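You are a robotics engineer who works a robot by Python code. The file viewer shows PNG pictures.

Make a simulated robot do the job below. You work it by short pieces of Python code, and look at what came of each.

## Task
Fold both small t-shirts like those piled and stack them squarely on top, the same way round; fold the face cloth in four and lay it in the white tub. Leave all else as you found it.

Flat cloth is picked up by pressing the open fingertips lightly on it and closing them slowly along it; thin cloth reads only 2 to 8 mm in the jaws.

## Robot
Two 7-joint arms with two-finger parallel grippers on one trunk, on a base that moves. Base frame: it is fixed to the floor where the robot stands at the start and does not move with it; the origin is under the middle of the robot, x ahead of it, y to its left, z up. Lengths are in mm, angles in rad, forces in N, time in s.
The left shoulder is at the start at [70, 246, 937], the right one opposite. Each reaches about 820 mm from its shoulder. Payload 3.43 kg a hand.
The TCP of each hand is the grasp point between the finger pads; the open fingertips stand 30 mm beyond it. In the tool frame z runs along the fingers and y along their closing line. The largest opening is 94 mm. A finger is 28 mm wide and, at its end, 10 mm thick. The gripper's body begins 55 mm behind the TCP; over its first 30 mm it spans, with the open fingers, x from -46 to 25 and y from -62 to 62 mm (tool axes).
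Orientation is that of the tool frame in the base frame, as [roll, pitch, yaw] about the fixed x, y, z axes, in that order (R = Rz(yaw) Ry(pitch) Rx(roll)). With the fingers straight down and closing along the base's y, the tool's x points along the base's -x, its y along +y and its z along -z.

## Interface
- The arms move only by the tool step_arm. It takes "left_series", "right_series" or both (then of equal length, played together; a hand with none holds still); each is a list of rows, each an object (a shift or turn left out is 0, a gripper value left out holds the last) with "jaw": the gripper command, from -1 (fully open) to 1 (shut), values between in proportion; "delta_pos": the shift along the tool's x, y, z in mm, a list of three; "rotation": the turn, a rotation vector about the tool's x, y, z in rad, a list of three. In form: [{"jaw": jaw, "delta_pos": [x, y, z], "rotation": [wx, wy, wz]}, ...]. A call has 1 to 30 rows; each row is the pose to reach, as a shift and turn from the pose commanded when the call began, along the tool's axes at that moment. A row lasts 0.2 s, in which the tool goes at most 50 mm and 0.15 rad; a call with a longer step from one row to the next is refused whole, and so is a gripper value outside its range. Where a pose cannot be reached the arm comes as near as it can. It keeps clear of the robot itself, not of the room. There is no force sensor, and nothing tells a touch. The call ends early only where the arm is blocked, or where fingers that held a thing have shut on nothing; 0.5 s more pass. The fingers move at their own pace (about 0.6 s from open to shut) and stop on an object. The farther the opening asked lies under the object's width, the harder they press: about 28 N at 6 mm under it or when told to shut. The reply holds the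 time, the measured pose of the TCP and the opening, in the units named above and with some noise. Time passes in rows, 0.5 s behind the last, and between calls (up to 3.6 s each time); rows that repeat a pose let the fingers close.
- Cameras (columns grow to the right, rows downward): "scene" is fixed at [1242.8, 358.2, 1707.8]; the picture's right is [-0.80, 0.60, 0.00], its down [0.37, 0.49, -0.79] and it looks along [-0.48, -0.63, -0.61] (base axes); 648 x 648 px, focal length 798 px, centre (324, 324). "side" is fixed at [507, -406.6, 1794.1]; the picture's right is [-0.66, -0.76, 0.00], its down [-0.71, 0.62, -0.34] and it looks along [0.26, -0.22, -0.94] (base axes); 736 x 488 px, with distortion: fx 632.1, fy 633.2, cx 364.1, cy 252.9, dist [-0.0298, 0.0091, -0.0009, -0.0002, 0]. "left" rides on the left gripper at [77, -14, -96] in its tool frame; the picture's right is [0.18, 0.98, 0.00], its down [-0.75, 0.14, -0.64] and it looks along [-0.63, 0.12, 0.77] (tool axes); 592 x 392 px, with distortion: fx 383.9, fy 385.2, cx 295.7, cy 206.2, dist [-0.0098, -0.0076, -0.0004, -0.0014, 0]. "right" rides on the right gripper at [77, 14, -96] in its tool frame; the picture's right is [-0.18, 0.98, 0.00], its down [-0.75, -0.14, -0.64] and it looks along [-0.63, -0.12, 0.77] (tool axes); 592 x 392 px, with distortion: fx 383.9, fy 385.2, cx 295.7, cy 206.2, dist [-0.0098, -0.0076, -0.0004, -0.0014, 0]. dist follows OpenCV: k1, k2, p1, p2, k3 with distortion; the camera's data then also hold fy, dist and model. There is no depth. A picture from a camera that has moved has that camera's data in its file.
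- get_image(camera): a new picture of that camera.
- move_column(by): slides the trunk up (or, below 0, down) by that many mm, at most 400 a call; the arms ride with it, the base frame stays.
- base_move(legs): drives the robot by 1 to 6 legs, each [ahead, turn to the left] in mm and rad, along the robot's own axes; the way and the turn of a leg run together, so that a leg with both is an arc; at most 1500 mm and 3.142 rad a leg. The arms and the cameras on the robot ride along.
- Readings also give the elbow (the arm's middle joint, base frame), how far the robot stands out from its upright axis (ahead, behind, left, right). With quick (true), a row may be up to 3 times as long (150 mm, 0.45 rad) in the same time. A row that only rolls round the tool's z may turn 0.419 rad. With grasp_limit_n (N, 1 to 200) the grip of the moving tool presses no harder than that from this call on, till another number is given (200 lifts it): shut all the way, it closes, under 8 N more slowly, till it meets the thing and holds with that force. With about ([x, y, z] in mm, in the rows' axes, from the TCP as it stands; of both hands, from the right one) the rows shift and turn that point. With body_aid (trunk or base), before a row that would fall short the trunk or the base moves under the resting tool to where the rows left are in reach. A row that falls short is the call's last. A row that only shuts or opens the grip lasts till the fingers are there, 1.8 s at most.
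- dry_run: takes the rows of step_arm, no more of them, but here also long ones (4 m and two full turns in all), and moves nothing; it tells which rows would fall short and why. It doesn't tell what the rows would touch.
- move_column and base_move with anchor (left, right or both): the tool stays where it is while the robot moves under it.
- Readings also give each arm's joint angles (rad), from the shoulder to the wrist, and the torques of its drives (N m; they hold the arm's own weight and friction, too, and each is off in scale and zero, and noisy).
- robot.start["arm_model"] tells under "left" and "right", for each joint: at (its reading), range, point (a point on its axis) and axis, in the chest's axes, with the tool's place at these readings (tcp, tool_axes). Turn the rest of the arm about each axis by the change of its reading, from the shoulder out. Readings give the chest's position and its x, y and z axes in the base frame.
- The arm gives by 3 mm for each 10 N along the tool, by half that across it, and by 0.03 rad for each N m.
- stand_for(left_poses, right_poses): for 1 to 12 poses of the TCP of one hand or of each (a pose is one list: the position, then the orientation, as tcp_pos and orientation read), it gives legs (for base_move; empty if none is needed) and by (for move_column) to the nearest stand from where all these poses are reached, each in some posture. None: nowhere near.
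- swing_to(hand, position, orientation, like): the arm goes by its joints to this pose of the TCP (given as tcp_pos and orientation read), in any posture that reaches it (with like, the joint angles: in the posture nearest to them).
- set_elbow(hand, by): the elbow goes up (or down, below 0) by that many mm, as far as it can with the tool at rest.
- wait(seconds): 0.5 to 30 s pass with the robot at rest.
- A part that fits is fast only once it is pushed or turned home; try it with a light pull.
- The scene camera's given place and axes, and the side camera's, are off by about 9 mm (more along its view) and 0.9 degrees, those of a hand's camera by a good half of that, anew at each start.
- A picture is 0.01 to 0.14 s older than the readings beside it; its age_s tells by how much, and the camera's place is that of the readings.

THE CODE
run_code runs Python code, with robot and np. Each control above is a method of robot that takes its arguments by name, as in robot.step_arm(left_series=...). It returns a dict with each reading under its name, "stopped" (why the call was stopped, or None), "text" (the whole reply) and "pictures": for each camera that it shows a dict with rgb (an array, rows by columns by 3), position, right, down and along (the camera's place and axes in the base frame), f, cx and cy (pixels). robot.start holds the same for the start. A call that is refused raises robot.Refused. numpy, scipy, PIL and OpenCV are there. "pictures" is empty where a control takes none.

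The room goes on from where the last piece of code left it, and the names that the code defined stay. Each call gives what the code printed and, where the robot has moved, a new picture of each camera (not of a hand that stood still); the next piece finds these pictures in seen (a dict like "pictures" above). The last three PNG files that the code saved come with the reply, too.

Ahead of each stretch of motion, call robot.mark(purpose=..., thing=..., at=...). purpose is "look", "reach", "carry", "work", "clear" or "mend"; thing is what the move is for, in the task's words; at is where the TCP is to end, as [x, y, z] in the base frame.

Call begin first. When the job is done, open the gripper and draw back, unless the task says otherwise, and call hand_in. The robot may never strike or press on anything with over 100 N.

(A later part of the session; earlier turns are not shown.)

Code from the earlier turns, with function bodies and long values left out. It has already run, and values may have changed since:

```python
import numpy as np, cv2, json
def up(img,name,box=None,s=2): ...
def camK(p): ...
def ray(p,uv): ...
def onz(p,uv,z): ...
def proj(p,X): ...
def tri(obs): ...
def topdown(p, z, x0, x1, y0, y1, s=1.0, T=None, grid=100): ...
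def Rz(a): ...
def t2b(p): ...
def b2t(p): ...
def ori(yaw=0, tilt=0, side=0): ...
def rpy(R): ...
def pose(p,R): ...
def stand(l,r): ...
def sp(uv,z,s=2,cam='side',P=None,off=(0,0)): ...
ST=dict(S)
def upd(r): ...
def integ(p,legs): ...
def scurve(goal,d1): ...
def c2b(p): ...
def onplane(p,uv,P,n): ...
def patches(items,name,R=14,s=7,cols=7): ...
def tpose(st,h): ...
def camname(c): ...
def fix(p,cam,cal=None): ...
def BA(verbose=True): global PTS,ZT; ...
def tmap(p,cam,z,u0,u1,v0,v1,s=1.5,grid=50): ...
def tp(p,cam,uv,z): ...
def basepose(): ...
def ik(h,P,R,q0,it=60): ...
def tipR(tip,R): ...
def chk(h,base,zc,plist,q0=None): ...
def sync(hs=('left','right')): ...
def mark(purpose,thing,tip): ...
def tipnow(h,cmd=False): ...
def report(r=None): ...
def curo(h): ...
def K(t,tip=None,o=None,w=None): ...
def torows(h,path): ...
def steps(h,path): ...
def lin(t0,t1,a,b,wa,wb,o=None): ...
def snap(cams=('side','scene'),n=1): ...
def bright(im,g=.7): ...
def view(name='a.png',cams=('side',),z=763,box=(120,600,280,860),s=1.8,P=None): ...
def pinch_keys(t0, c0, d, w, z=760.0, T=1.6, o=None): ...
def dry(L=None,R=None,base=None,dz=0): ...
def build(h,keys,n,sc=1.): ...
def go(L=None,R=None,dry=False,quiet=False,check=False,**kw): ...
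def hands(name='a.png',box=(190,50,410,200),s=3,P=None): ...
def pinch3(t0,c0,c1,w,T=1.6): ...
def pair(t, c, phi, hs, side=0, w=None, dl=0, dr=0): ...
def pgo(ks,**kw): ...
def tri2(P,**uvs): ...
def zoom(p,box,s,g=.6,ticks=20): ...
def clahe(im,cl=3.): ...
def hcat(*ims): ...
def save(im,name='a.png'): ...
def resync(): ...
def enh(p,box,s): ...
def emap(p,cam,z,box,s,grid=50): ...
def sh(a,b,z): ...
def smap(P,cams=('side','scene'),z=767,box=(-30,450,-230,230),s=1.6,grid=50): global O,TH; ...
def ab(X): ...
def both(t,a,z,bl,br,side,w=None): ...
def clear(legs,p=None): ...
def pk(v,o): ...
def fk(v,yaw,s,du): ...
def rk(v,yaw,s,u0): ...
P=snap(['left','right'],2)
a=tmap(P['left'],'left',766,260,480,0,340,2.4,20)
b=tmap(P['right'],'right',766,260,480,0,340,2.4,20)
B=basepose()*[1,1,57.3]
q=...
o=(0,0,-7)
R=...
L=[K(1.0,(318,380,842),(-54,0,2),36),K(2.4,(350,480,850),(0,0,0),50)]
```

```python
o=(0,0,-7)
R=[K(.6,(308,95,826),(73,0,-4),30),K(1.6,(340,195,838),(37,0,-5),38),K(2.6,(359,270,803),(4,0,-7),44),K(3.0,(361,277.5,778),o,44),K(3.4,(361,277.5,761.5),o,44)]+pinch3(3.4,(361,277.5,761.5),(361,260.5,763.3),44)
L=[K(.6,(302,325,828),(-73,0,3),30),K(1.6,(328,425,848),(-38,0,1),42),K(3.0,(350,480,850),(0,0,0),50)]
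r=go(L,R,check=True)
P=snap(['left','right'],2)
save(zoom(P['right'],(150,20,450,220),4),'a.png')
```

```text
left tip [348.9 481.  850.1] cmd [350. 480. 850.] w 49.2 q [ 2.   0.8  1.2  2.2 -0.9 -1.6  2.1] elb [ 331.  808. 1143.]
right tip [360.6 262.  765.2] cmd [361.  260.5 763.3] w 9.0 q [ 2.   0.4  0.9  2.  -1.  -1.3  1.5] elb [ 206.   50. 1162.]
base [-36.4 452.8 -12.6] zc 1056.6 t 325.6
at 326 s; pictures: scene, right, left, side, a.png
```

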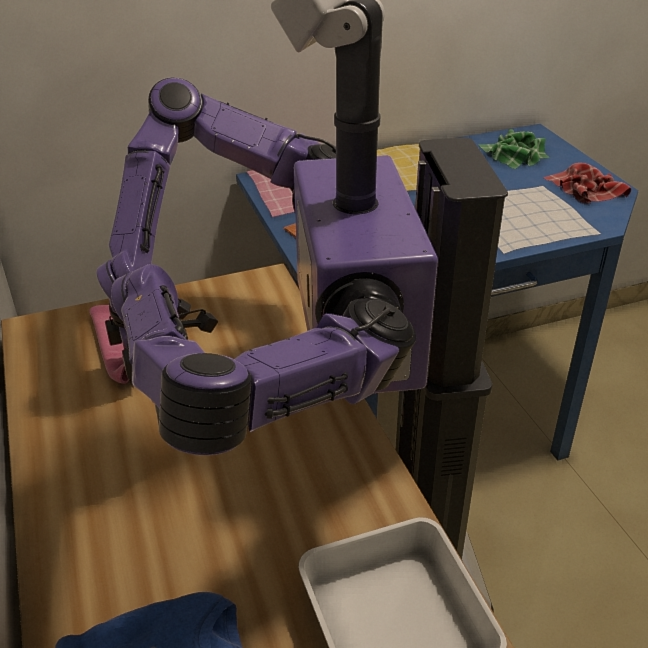

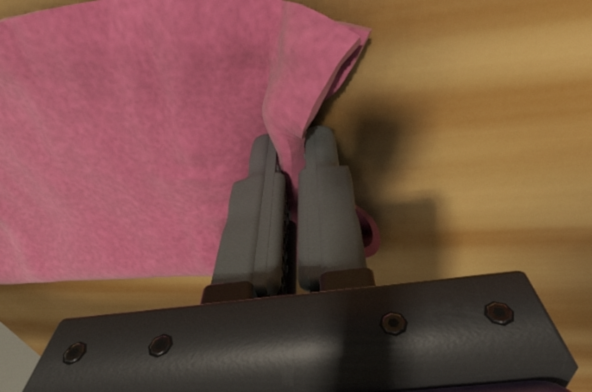

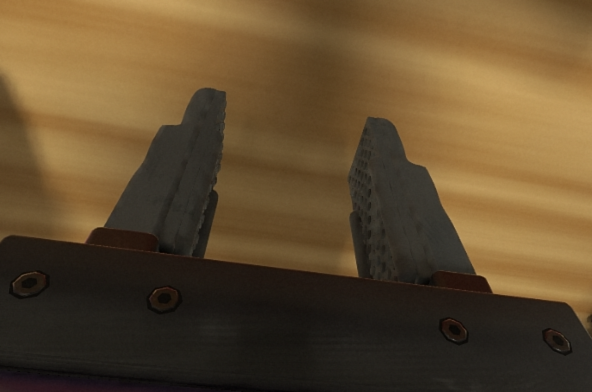

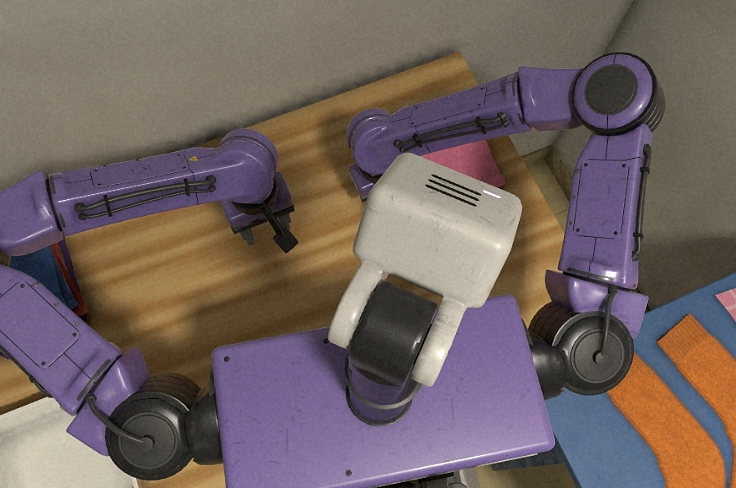

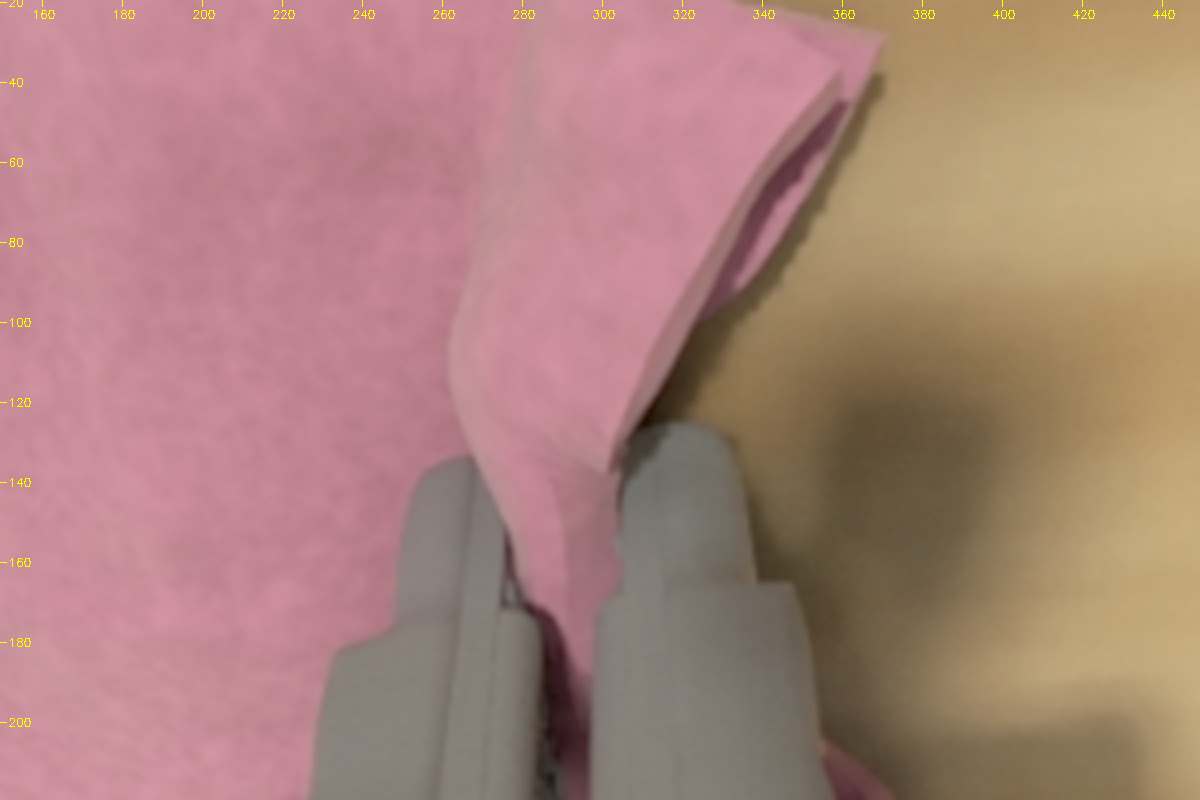

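```python
P=snap(['right','side','scene'],3)
a=tmap(P['right'],'right',767,260,480,0,340,2.4,20);b=tmap(P['side'],'side',767,260,480,0,340,2.4,20)
save(np.hstack([bright(a),bright(b)]),'a.png')
print(np.round(tp(P['right'],'right',(371,28),763)),np.round(tp(P['right'],'right',(359,36),767)),np.round(tp(P['right'],'right',(380,240),770)))
```

```text
[315. 294. 763.] [315. 290. 767.] [404. 293. 770.]
at 326 s; pictures: a.png
```

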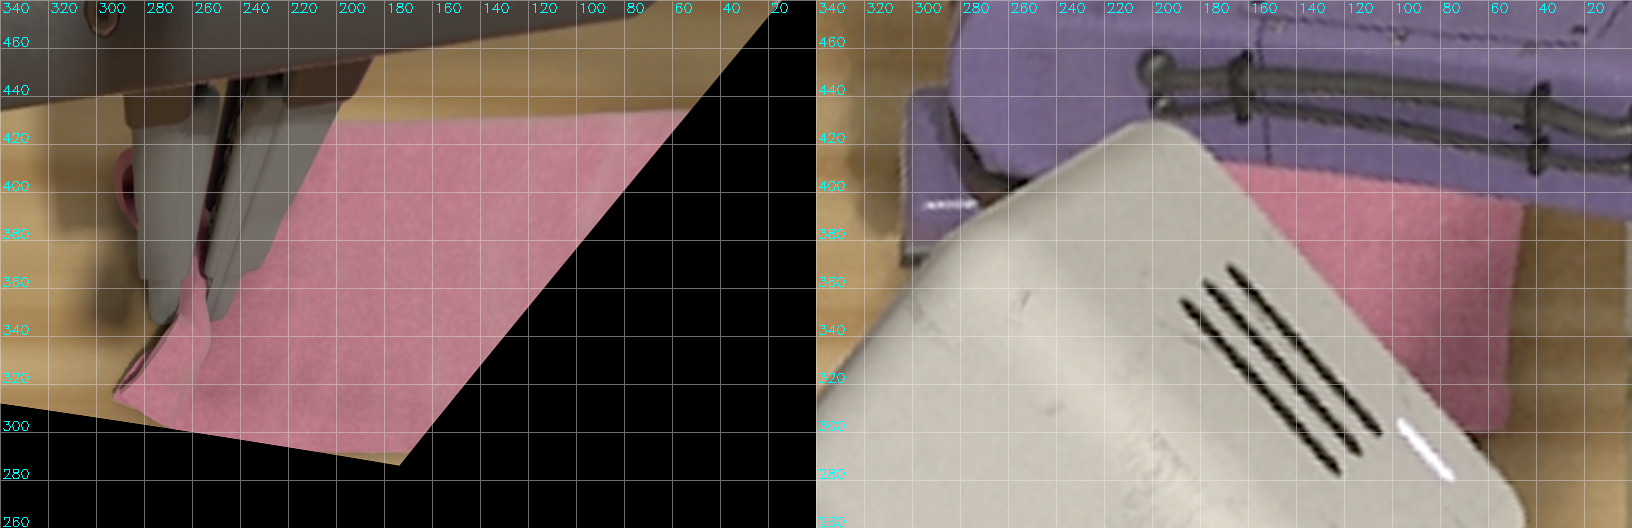

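```python
mark('work','face cloth',(368,86,781))
pts=[(.6,361.5,252,790,-5),(1.2,362.5,224,820,2),(1.8,364,180,838,12),(2.4,365.5,138,828,22),(3.0,367,104,804,30),(3.6,368,86,781,32)]
r=go(None,[K(t,(u,v,z),(0,0,a),0) for t,u,v,z,a in pts],check=True)
P=snap(['right','side','scene'],3)
a=tmap(P['right'],'right',767,260,480,0,260,2.4,20);b=tmap(P['side'],'side',772,260,480,0,260,2.4,20)
save(np.hstack([bright(a),bright(b)]),'a.png')
save(np.hstack([zoom(P['side'],(400,100,540,220),5),zoom(P['scene'],(60,260,200,380),5)]),'b.png')
```

```text
left tip [349.2 480.3 850. ] cmd [350. 480. 850.] w 49.2 q [ 2.   0.8  1.2  2.2 -0.9 -1.6  2.1] elb [ 331.  808. 1143.]
right tip [367.6  85.7 781.1] cmd [368.  86. 781.] w 8.5 q [ 1.9  1.2  1.   1.7 -0.5 -1.3  0.4] elb [  56.  -83. 1082.]
base [-36.1 452.2 -12.6] zc 1057.9 t 329.7
at 330 s; pictures: scene, right, side, a.png, b.png
```

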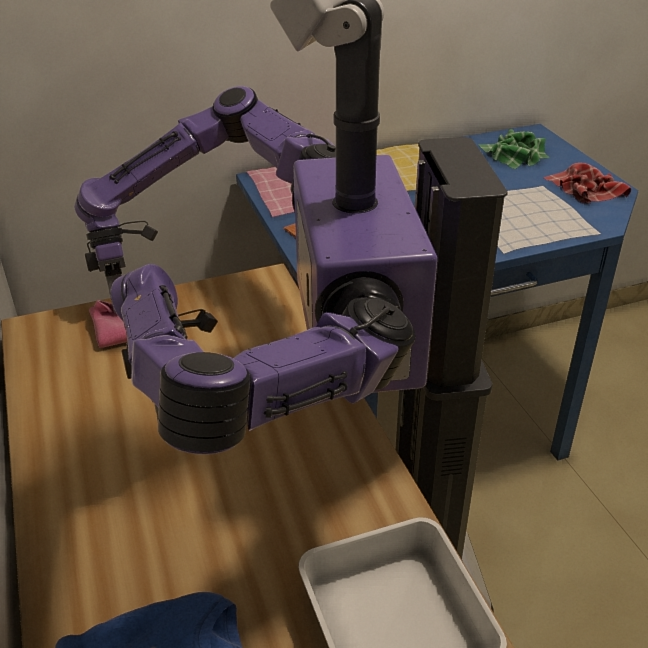

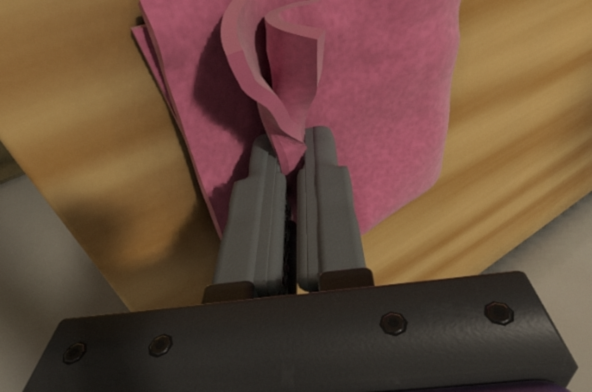

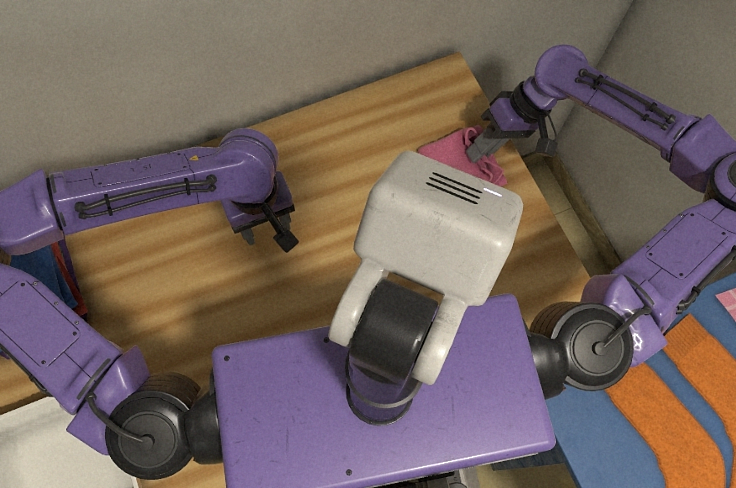

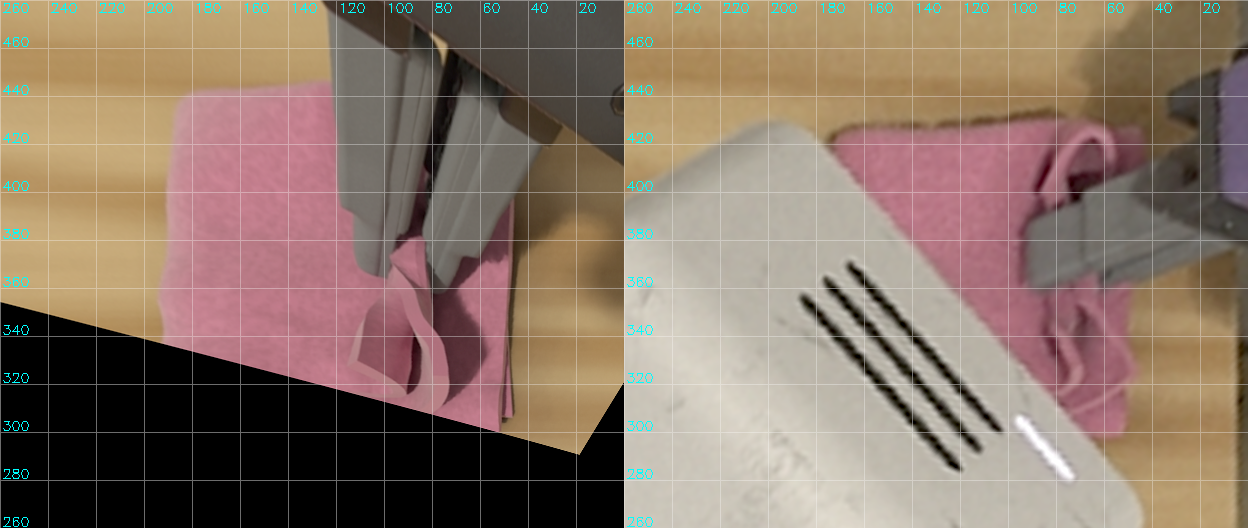

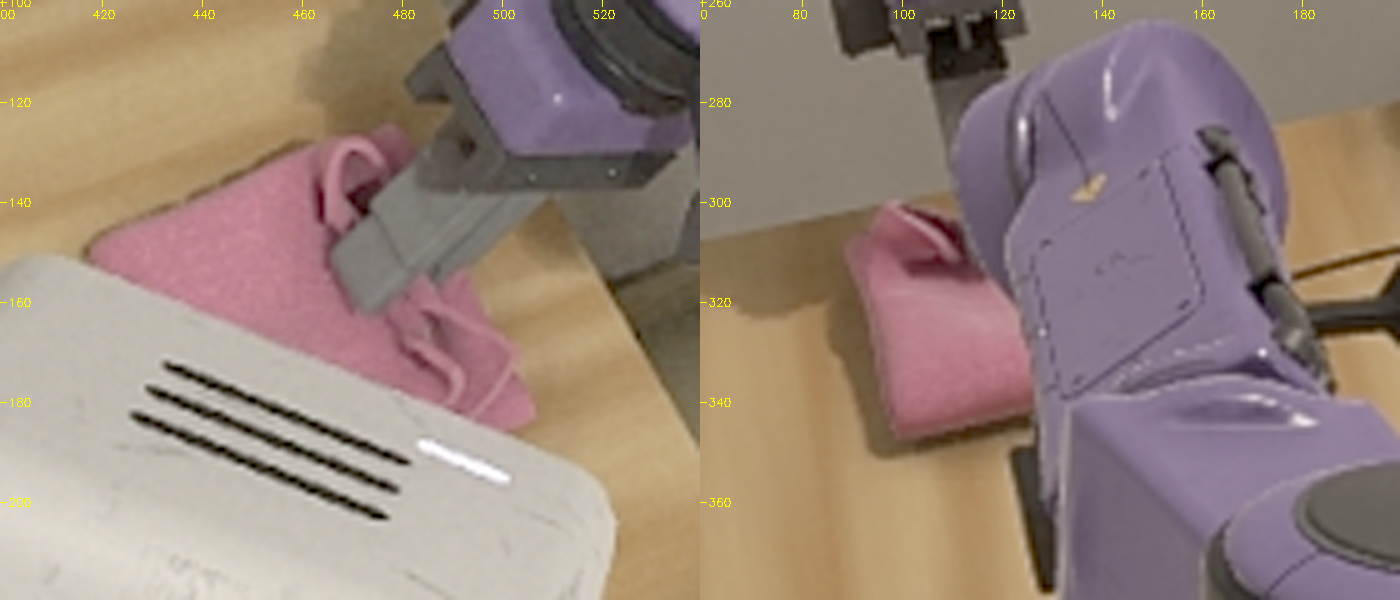

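```python
mark('clear','face cloth',(360,5,830))
R=[K(.2,(368,83,781),(0,0,31),0),K(.6,(368,79,782.5),(0,0,26),22),K(1.2,(368,57,781.5),(0,0,16),22),K(1.7,(368,34,783),(0,0,10),22),K(2.2,(366,18,806),(0,0,6),26),K(2.8,(352,0,850),(0,0,3),30)]
L=[K(.8,(352,455,850),(0,0,0),50),K(2.8,(360,225,825),(0,0,-9),54)]
r=go(L,R,check=True)
P=snap(['left','right','side','scene'],3)
a=tmap(P['left'],'left',775,260,480,0,260,2.4,20);b=tmap(P['right'],'right',775,260,480,0,260,2.4,20);c=tmap(P['side'],'side',775,260,480,0,260,2.4,20)
save(np.hstack([bright(a),bright(b),bright(c)]),'a.png')
```

```text
left tip [359.7 224.9 825.1] cmd [360. 225. 825.] w 52.2 q [ 1.8  0.   1.3  1.5 -1.  -1.4  2.1] elb [ 359.  589. 1105.]
right tip [351.8   0.6 849.5] cmd [352.   0. 850.] w 28.4 q [ 2.2  1.2  0.9  1.8 -0.8 -1.7  0.8] elb [  27.  -85. 1112.]
base [-36.  452.2 -12.6] zc 1057.2 t 333.0
at 333 s; pictures: scene, right, left, side, a.png
```

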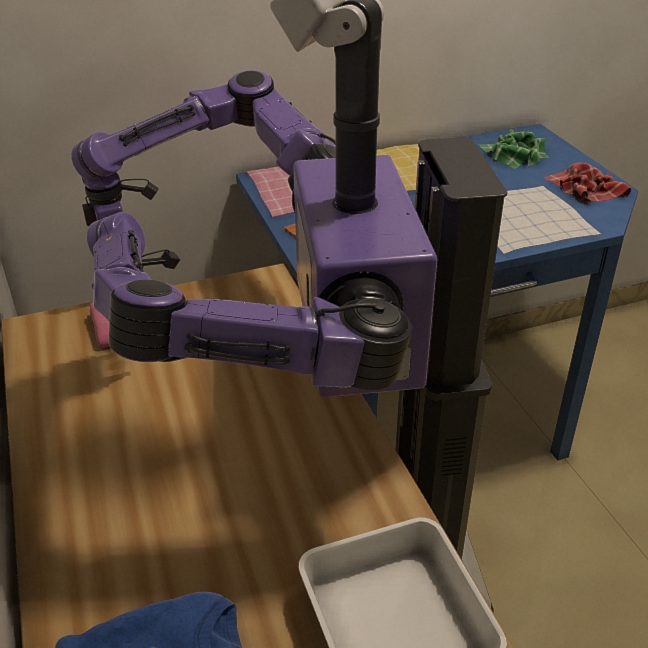

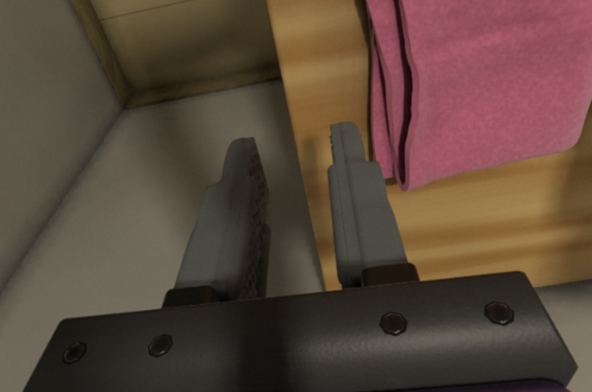

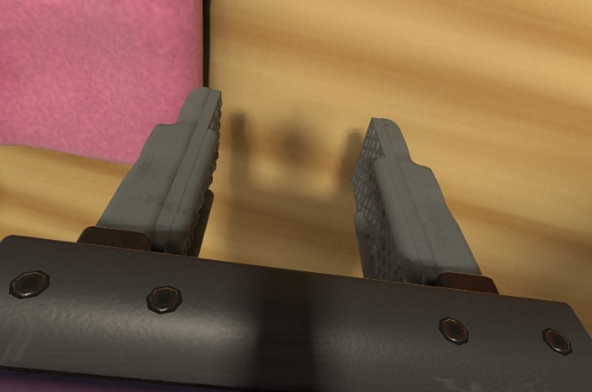

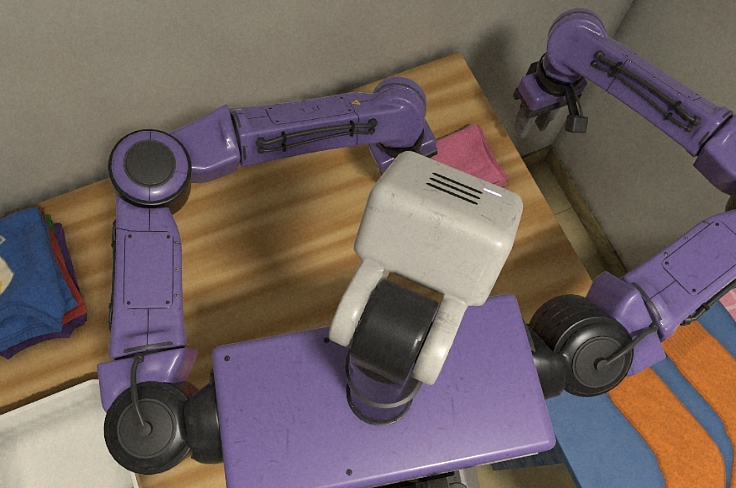

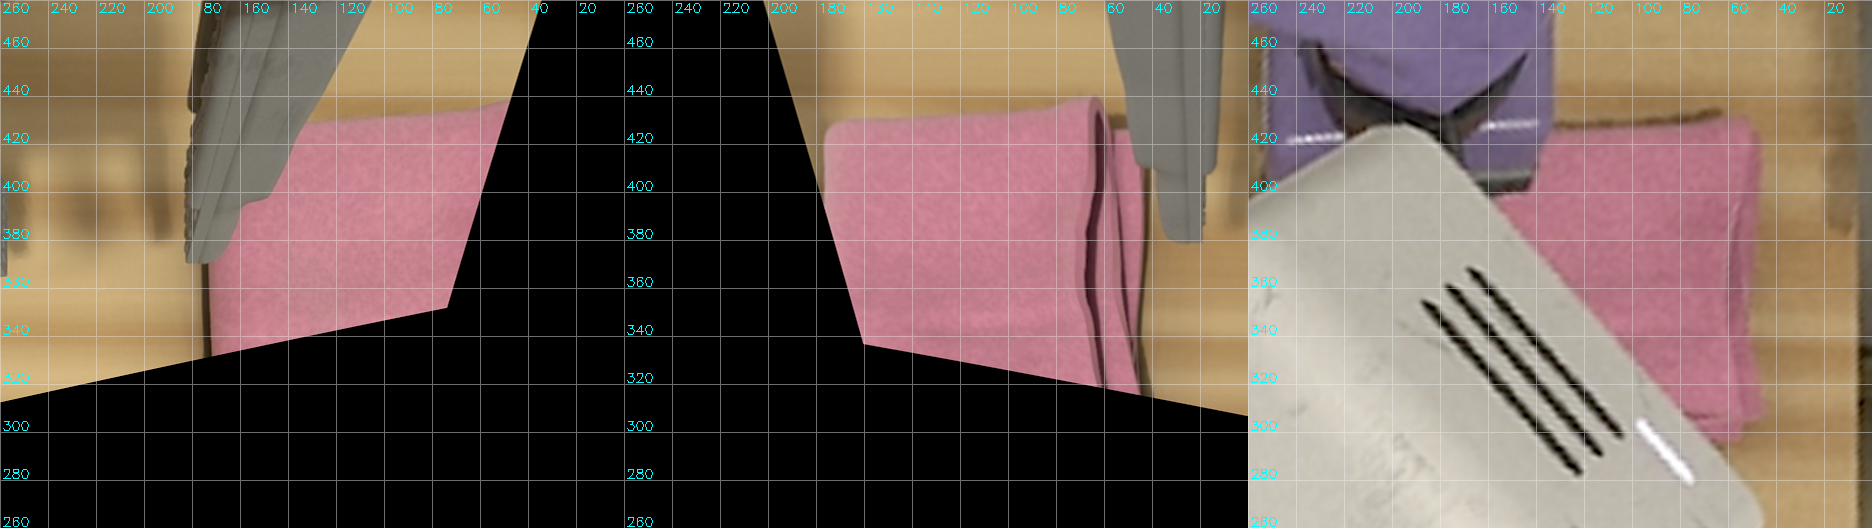

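```python
print('fold edge',np.round(tp(P['left'],'left',(202,20),772)),np.round(tp(P['left'],'left',(202,80),772)))
B=basepose()*[1,1,57.3]
q=chk('left',B,1057,[((365,153,790),(0,0,-13)),((365,153,765),(0,0,-13)),((365,135,769),(0,0,-13)),((368,190,860),(0,0,-5)),((390,400,930),(0,0,0)),((420,560,945),(0,0,0))])
for legs in([[-300,0.]],[[-340,0.]],[[-230,.35]],[[-280,.25]]):
    c,p=clear(legs);print(legs,c,np.round(p))
    b0=basepose();b1=integ(b0,legs)
    for nm,t in(('L',[420,560]),('R',[352,0])):
        print(nm,np.round(Rz(b1[2]-b0[2])[:2,:2]@(np.array(t)-b0[:2])+b1[:2]))
    chk('left',p,1057,[((135,750,945),(0,0,0)),((135,860,930),(0,0,0)),((135,855,860),(0,0,0)),((135,900,815),(0,0,-10)),((135,935,780),(0,0,-18)),((135,960,880),(0,0,0))],q0=q)
P2=snap(['side','scene'],3)
a=tmap(P2['scene'],'scene',820,0,300,740,1060,2.4,20);b=tmap(P2['side'],'side',820,0,300,740,1060,2.4,20)
save(np.hstack([bright(a),bright(b)]),'a.png')
```

```text
fold edge [341. 171. 772.] [369. 172. 772.]
l (365, 153, 790) (0, 0, -13) err 0 0.00 q [ 1.5 -0.2  1.5  1.2 -1.2 -1.5  2. ] marg 0.22 elb [ 339.  536. 1028.]
l (365, 153, 765) (0, 0, -13) err 0 0.00 q [ 1.4 -0.2  1.5  1.2 -1.3 -1.5  2. ] marg 0.21 elb [ 335.  536. 1008.]
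l (365, 135, 769) (0, 0, -13) err 0 0.00 q [ 1.4 -0.3  1.6  1.  -1.3 -1.5  2. ] marg 0.14 elb [ 324.  517. 1008.]
l (368, 190, 860) (0, 0, -5) err 0 0.00 q [ 1.7 -0.2  1.5  1.2 -0.9 -1.7  2.1] marg 0.24 elb [ 342.  544. 1095.]
l (390, 400, 930) (0, 0, 0) err 0 0.00 q [ 2.1  0.5  1.2  1.9 -0.6 -1.7  2. ] marg 0.65 elb [ 336.  728. 1197.]
l (420, 560, 945) (0, 0, 0) err 0 0.00 q [ 2.3  1.   1.1  2.1 -0.6 -1.9  1.8] marg 0.44 elb [ 281.  866. 1164.]
[[-300, 0.0]] [ 57. 141.  59. 144.] [-329.  518.  -13.]
L [127. 625.]
R [59. 65.]
l (135, 750, 945) (0, 0, 0) err 0 0.00 q [ 2.3  1.4  1.1  2.1 -0.6 -2.2  1.7] marg 0.39 elb [ -79. 1001. 1102.]
l (135, 860, 930) (0, 0, 0) err 0 0.00 q [ 1.7  1.7  1.7  2.1 -0.6 -2.3  1.5] marg 0.45 elb [-142. 1027. 1060.]
l (135, 855, 860) (0, 0, 0) err 0 0.00 q [ 1.7  1.7  1.5  2.1 -0.9 -2.   1.3] marg 0.40 elb [-151. 1029. 1054.]
l (135, 900, 815) (0, 0, -10) err 0 0.00 q [ 1.7  1.8  1.4  2.  -0.9 -1.8  0.9] marg 0.54 elb [-187. 1033. 1046.]
l (135, 935, 780) (0, 0, -18) err 0 0.00 q [ 1.7  1.9  1.3  1.8 -0.8 -1.6  0.6] marg 0.71 elb [-195. 1033. 1042.]
l (135, 960, 880) (0, 0, 0) err 0 0.00 q [ 1.6  1.8  1.7  1.9 -0.8 -2.1  1. ] marg 0.59 elb [-190. 1033. 1060.]
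[[-340, 0.0]] [ 57. 141.  59. 144.] [-368.  526.  -13.]
L [ 88. 634.]
R [20. 74.]
l (135, 750, 945) (0, 0, 0) err 0 0.00 q [ 2.3  1.3  1.1  2.  -0.6 -2.1  1.6] marg 0.54 elb [ -94.  991. 1122.]
l (135, 860, 930) (0, 0, 0) err 0 0.00 q [ 2.2  1.5  1.2  1.9 -0.6 -2.3  1.4] marg 0.59 elb [-147. 1025. 1071.]
l (135, 855, 860) (0, 0, 0) err 0 0.00 q [ 2.   1.6  1.2  2.  -0.9 -2.   1.3] marg 0.54 elb [-152. 1027. 1060.]
l (135, 900, 815) (0, 0, -10) err 0 0.00 q [ 1.9  1.7  1.2  1.8 -0.9 -1.8  0.9] marg 0.67 elb [-186. 1036. 1043.]
l (135, 935, 780) (0, 0, -18) err 0 0.00 q [ 1.9  1.7  1.1  1.7 -0.8 -1.6  0.6] marg 0.83 elb [-195. 1038. 1039.]
l (135, 960, 880) (0, 0, 0) err 0 0.00 q [ 1.8  1.7  1.5  1.8 -0.8 -2.1  1. ] marg 0.72 elb [-188. 1037. 1053.]
[[-230, 0.35]] [ 57. 141.  59. 113.] [-265.  462.    7.]
L [127. 720.]
R [255. 171.]
l (135, 750, 945) (0, 0, 0) err 0 0.00 q [ 2.2  1.   1.2  2.  -0.6 -1.9  1.4] marg 0.48 elb [-119.  969. 1151.]
l (135, 860, 930) (0, 0, 0) err 0 0.00 q [ 2.2  1.3  1.1  2.  -0.7 -2.   1.2] marg 0.56 elb [-170.  996. 1114.]
l (135, 855, 860) (0, 0, 0) err 0 0.00 q [ 2.1  1.3  1.1  2.  -0.9 -1.8  1.1] marg 0.51 elb [-168.  998. 1095.]
l (135, 900, 815) (0, 0, -10) err 0 0.00 q [ 2.   1.4  1.1  1.8 -0.9 -1.7  0.8] marg 0.67 elb [-192. 1004. 1072.]
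l (135, 935, 780) (0, 0, -18) err 0 0.00 q [ 1.9  1.4  1.   1.7 -0.8 -1.6  0.5] marg 0.86 elb [-192. 1005. 1064.]
l (135, 960, 880) (0, 0, 0) err 0 0.00 q [ 2.1  1.4  1.1  1.8 -0.8 -2.   0.9] marg 0.73 elb [-197. 1004. 1081.]
[[-280, 0.25]] [ 57. 141.  59. 144.] [-314.  479.    2.]
L [101. 696.]
R [174. 137.]
l (135, 750, 945) (0, 0, 0) err 0 0.00 q [ 2.2  1.1  1.1  1.9 -0.6 -1.9  1.4] marg 0.57 elb [-119.  969. 1149.]
l (135, 860, 930) (0, 0, 0) err 0 0.00 q [ 2.3  1.3  1.1  1.9 -0.7 -2.   1.2] marg 0.64 elb [-168. 1000. 1113.]
l (135, 855, 860) (0, 0, 0) err 0 0.00 q [ 2.1  1.3  1.   1.9 -0.9 -1.8  1.1] marg 0.59 elb [-166. 1003. 1094.]
l (135, 900, 815) (0, 0, -10) err 0 0.00 q [ 2.   1.4  1.1  1.8 -0.9 -1.7  0.8] marg 0.74 elb [-190. 1011. 1071.]
l (135, 935, 780) (0, 0, -18) err 0 0.00 q [ 1.9  1.4  1.   1.6 -0.7 -1.6  0.5] marg 0.92 elb [-192. 1012. 1063.]
l (135, 960, 880) (0, 0, 0) err 0 0.00 q [ 2.1  1.4  1.1  1.7 -0.8 -2.   0.9] marg 0.79 elb [-196. 1012. 1079.]
at 333 s; pictures: a.png
```

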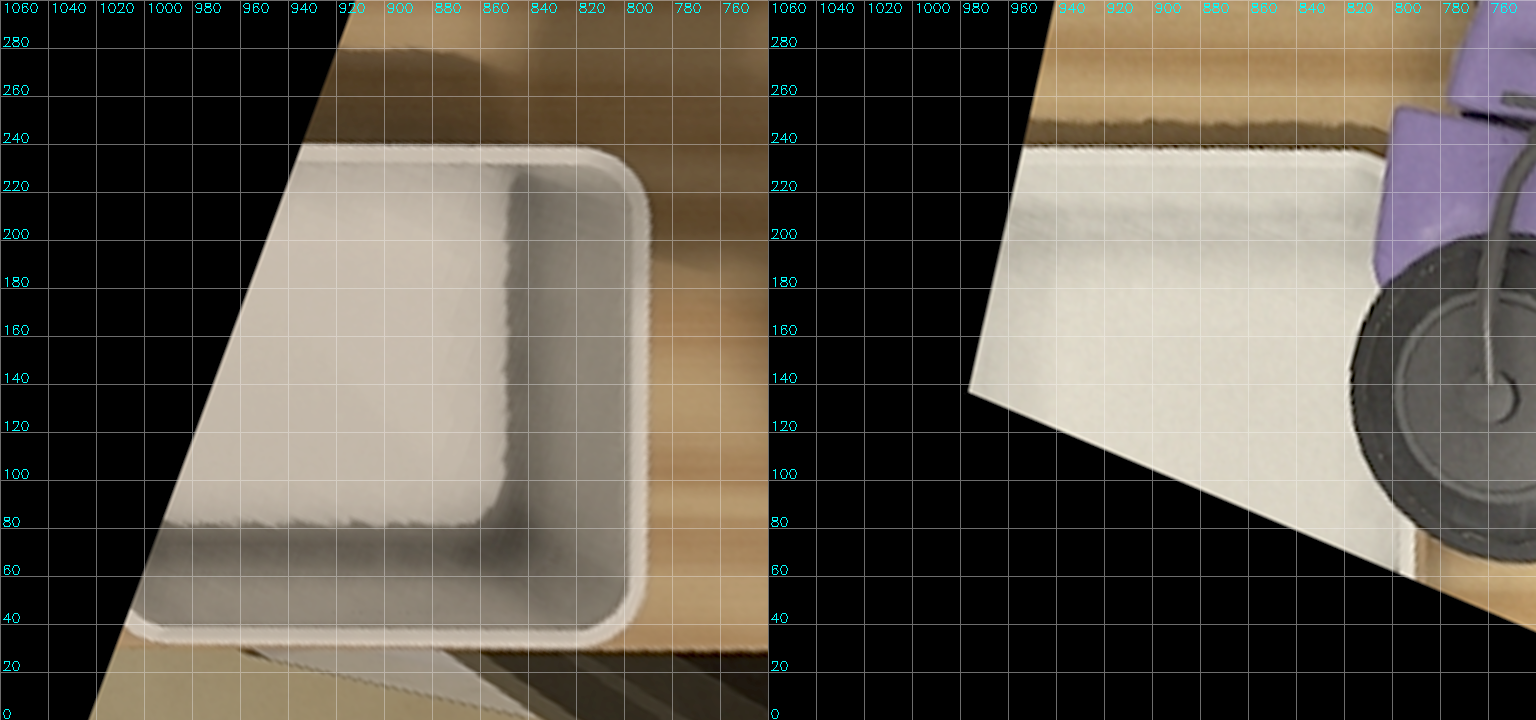

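```python
mark('reach','face cloth',(364,133,770))
o=(0,0,-13);c0=np.array([364,152,765.5]);c1=np.array([364,133.5,769.5]);n=7
L=[K(.7,(363,162,806),(0,0,-12),52),K(1.2,(364,152.5,782),o,52),K(1.6,tuple(c0),o,52)]
L+=[K(1.6+.2*i,c0+(c1-c0)*min(i,n)/n,None,52-38*(i-1)/n) for i in range(1,n+2)]+[K(1.6+.2*(n+2),c1,None,0)]
r=go(L,None,check=True)
P=snap(['left','right','side'],2)
save(np.hstack([bright(P['left']['rgb']),bright(P['right']['rgb'])]),'a.png')
```

```text
left tip [363.2 133.4 771.3] cmd [364.  133.5 769.5] w 12.5 q [ 1.6 -0.3  1.3  1.1 -1.  -1.3  1.9] elb [ 325.  511. 1053.]
right tip [351.5   0.3 850.3] cmd [352.   0. 850.] w 28.4 q [ 2.2  1.2  0.9  1.8 -0.8 -1.7  0.8] elb [  27.  -85. 1110.]
base [-36.4 452.3 -12.6] zc 1054.4 t 337.8
at 338 s; pictures: scene, left, side, a.png
```

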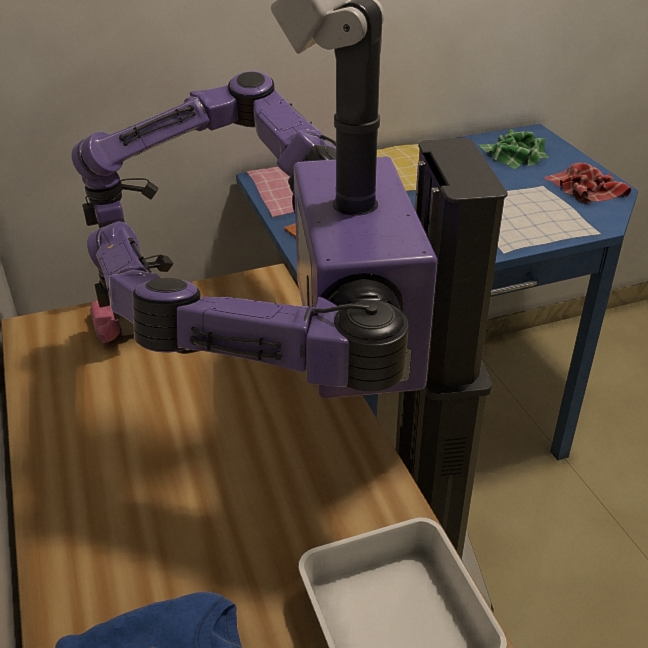

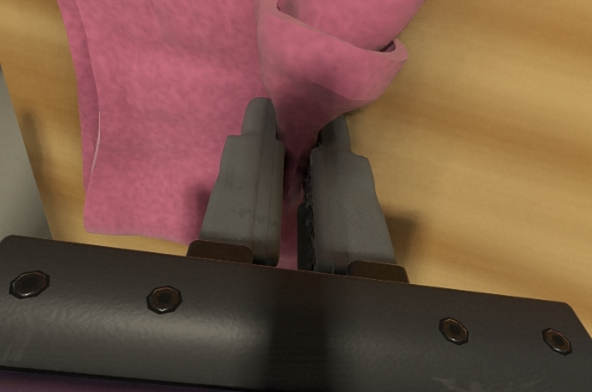

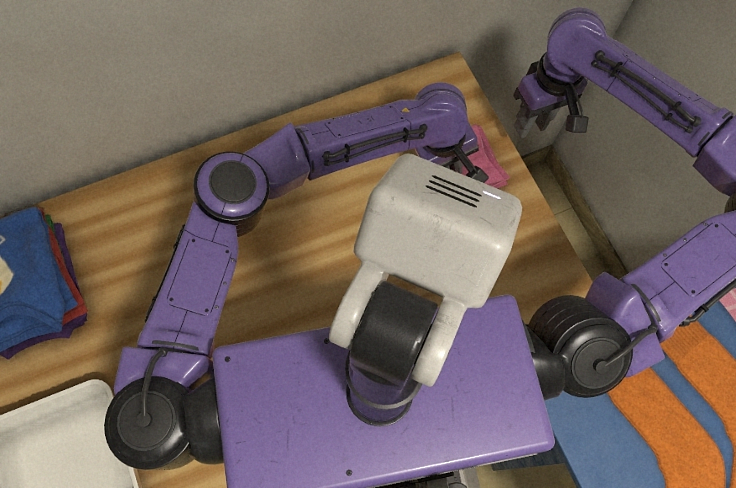

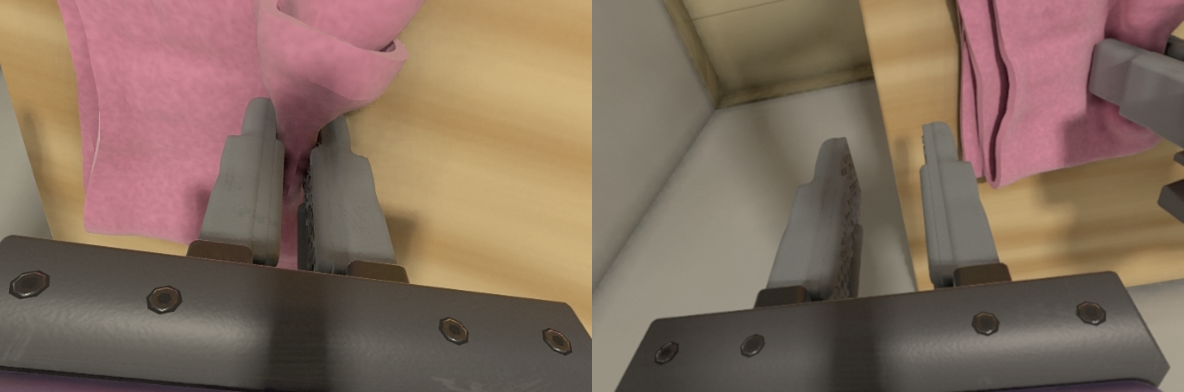

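```python
mark('carry','face cloth',(135,935,782))
L=[K(.9,(365,142,815),(0,0,-10),0),K(1.8,(370,190,880),(0,0,-5),0),K(3.0,(392,380,930),(-8,0,0),0),K(4.4,(420,570,950),(-18,0,0),0)]
r=go(L,None,check=True)
P=snap(['left','scene','side'],2)
save(np.hstack([zoom(P['scene'],(20,280,220,480),4),cv2.resize(bright(P['left']['rgb']),(1208,800))]),'a.png')
```

```text
left tip [418.9 570.6 950.4] cmd [420. 570. 950.] w 11.8 q [ 2.   1.1  1.4  2.1 -0.6 -2.1  1.6] elb [ 288.  875. 1125.]
right tip [351.7   0.2 850.2] cmd [352.   0. 850.] w 28.4 q [ 2.2  1.2  0.9  1.8 -0.8 -1.7  0.8] elb [  27.  -85. 1112.]
base [-36.2 452.2 -12.6] zc 1056.9 t 342.8
at 343 s; pictures: scene, left, side
```

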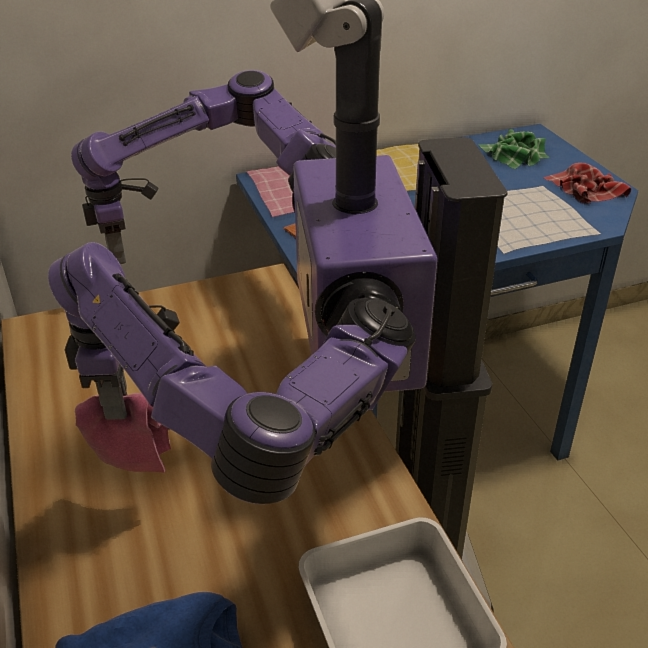

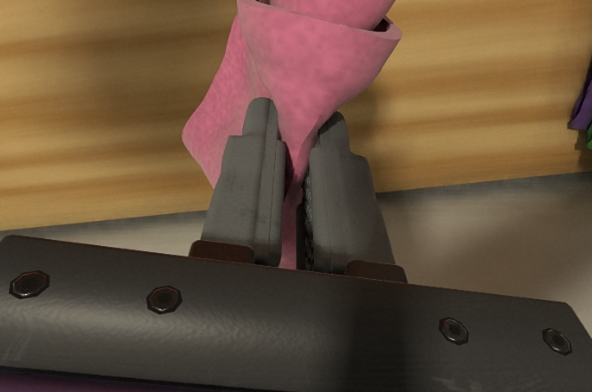

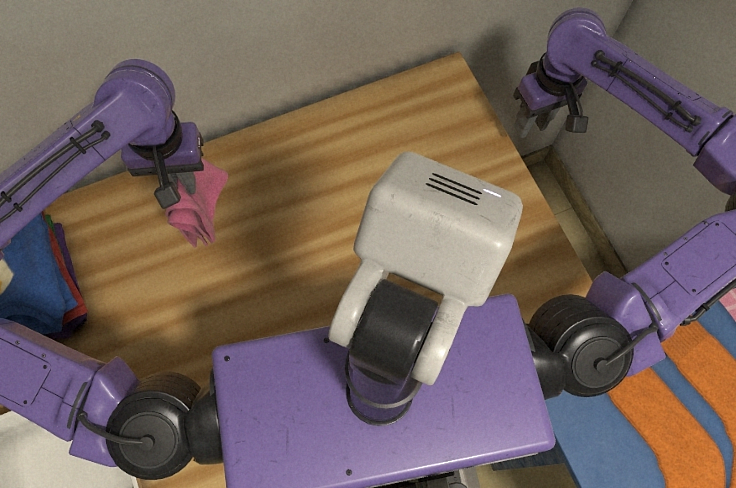

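```python
P=snap(['left','scene','side'],4)
save(np.hstack([zoom(P['scene'],(60,370,190,490),6),zoom(P['side'],(140,135,260,255),6)]),'a.png')
```

```text
at 343 s; pictures: a.png
```

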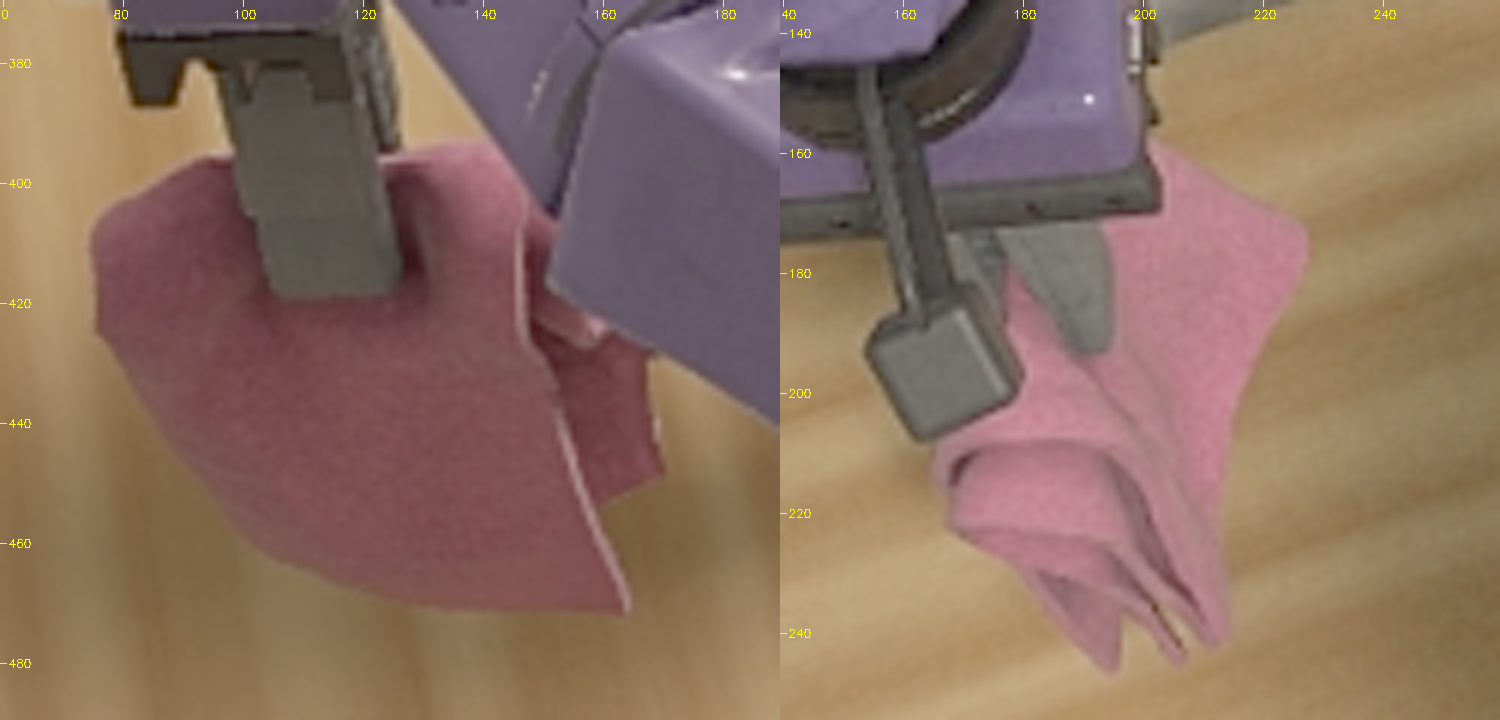

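```python
print(tri2(P,scene=(164,471),side=(195,246)))
print(tri2(P,scene=(170,448),side=(212,242)),tri2(P,scene=(170,448),side=(206,245)))
print(tri2(P,left=(183,137),side=(227,175)))
print(tipnow('left'))
legs=[[-230,.35]]
print(clear(legs))
```

```text
(array([373.2, 596.5, 837. ]), [0.2, 0.2])
(array([358.9, 568.7, 854.1]), [2.5, 2.5]) (array([357.4, 577.5, 860.8]), [0.0, 0.0])
(array([444.1, 506.8, 889.4]), [0.2, 0.2])
[418.9 570.6 950.4]
(array([ 57., 141.,  59., 113.]), array([-264.8,  462.5,    7.5]))
at 343 s; pictures: none, as the robot has not moved
```

```python
r=upd(robot.base_move(legs=[[-230,.35]]));print(r['stopped']);resync();report()
print(curo('left'),curo('right'))
P=snap(['left','scene','side'],3)
save(np.hstack([bright(P['left']['rgb']),bright(tmap(P['left'],'left',820,0,280,700,1060,1.4,20))]),'a.png')
```

```text
None
left tip [126.4 729.9 949.6] cmd [126.4 729.9 949.6] w 11.9 q [ 2.   1.1  1.4  2.1 -0.6 -2.1  1.6] elb [-102.  972. 1124.]
right tip [257.6 171.4 850. ] cmd [257.6 171.4 850. ] w 28.4 q [ 2.2  1.2  0.9  1.8 -0.8 -1.7  0.8] elb [ -19.  -20. 1112.]
base [-261.   463.1    7.4] zc 1056.9 t 345.6
[2.  0.1 0.1] [19.9 -0.1  3.2]
at 346 s; pictures: scene, right, left, side, a.png
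```

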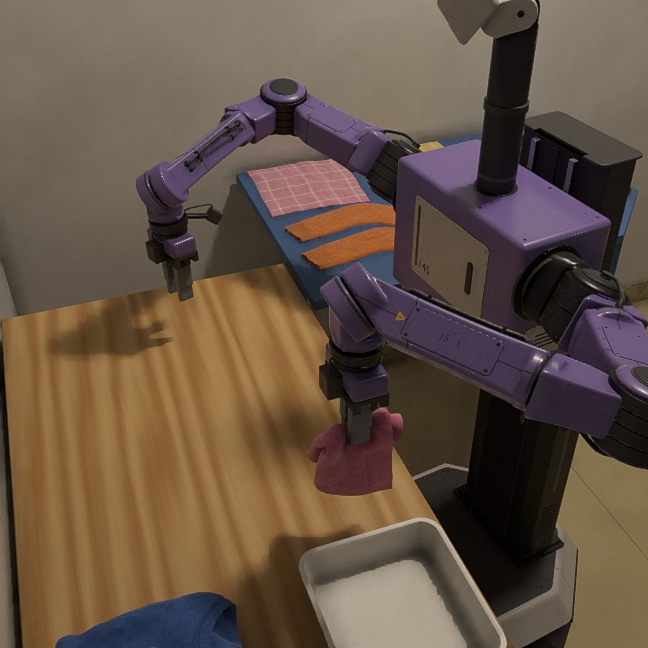

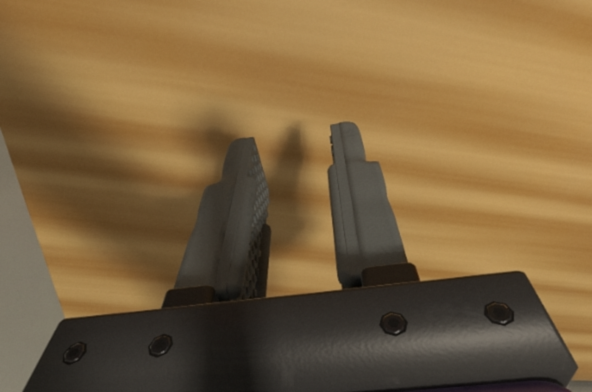

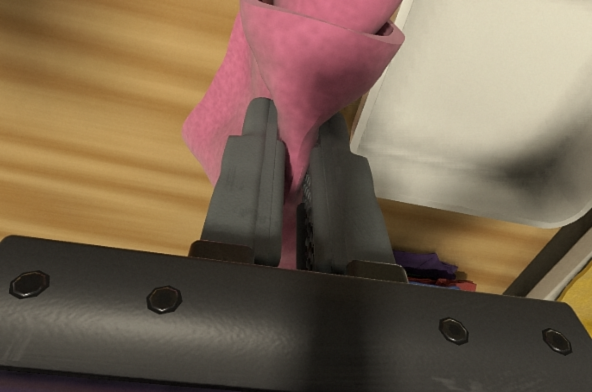

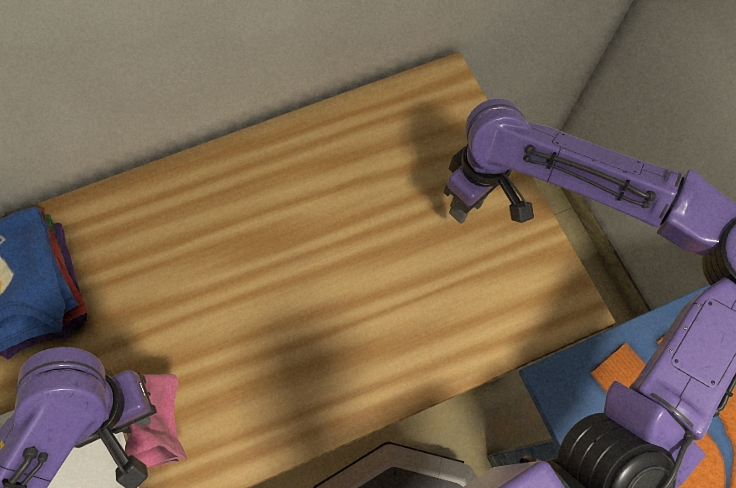

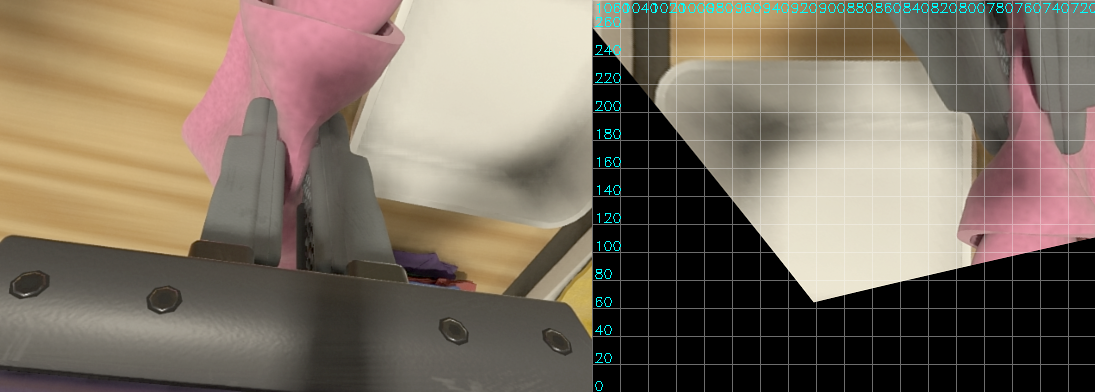

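```python
save(np.hstack([zoom(P['scene'],(290,380,420,510),6),zoom(P['side'],(100,358,230,488),6)]),'a.png')
save(np.hstack([bright(tmap(P['left'],'left',820,0,280,740,1060,2.6,20),.8),bright(tmap(P['scene'],'scene',820,0,280,740,1060,2.6,20))]),'b.png')
```

```text
at 346 s; pictures: a.png, b.png
```

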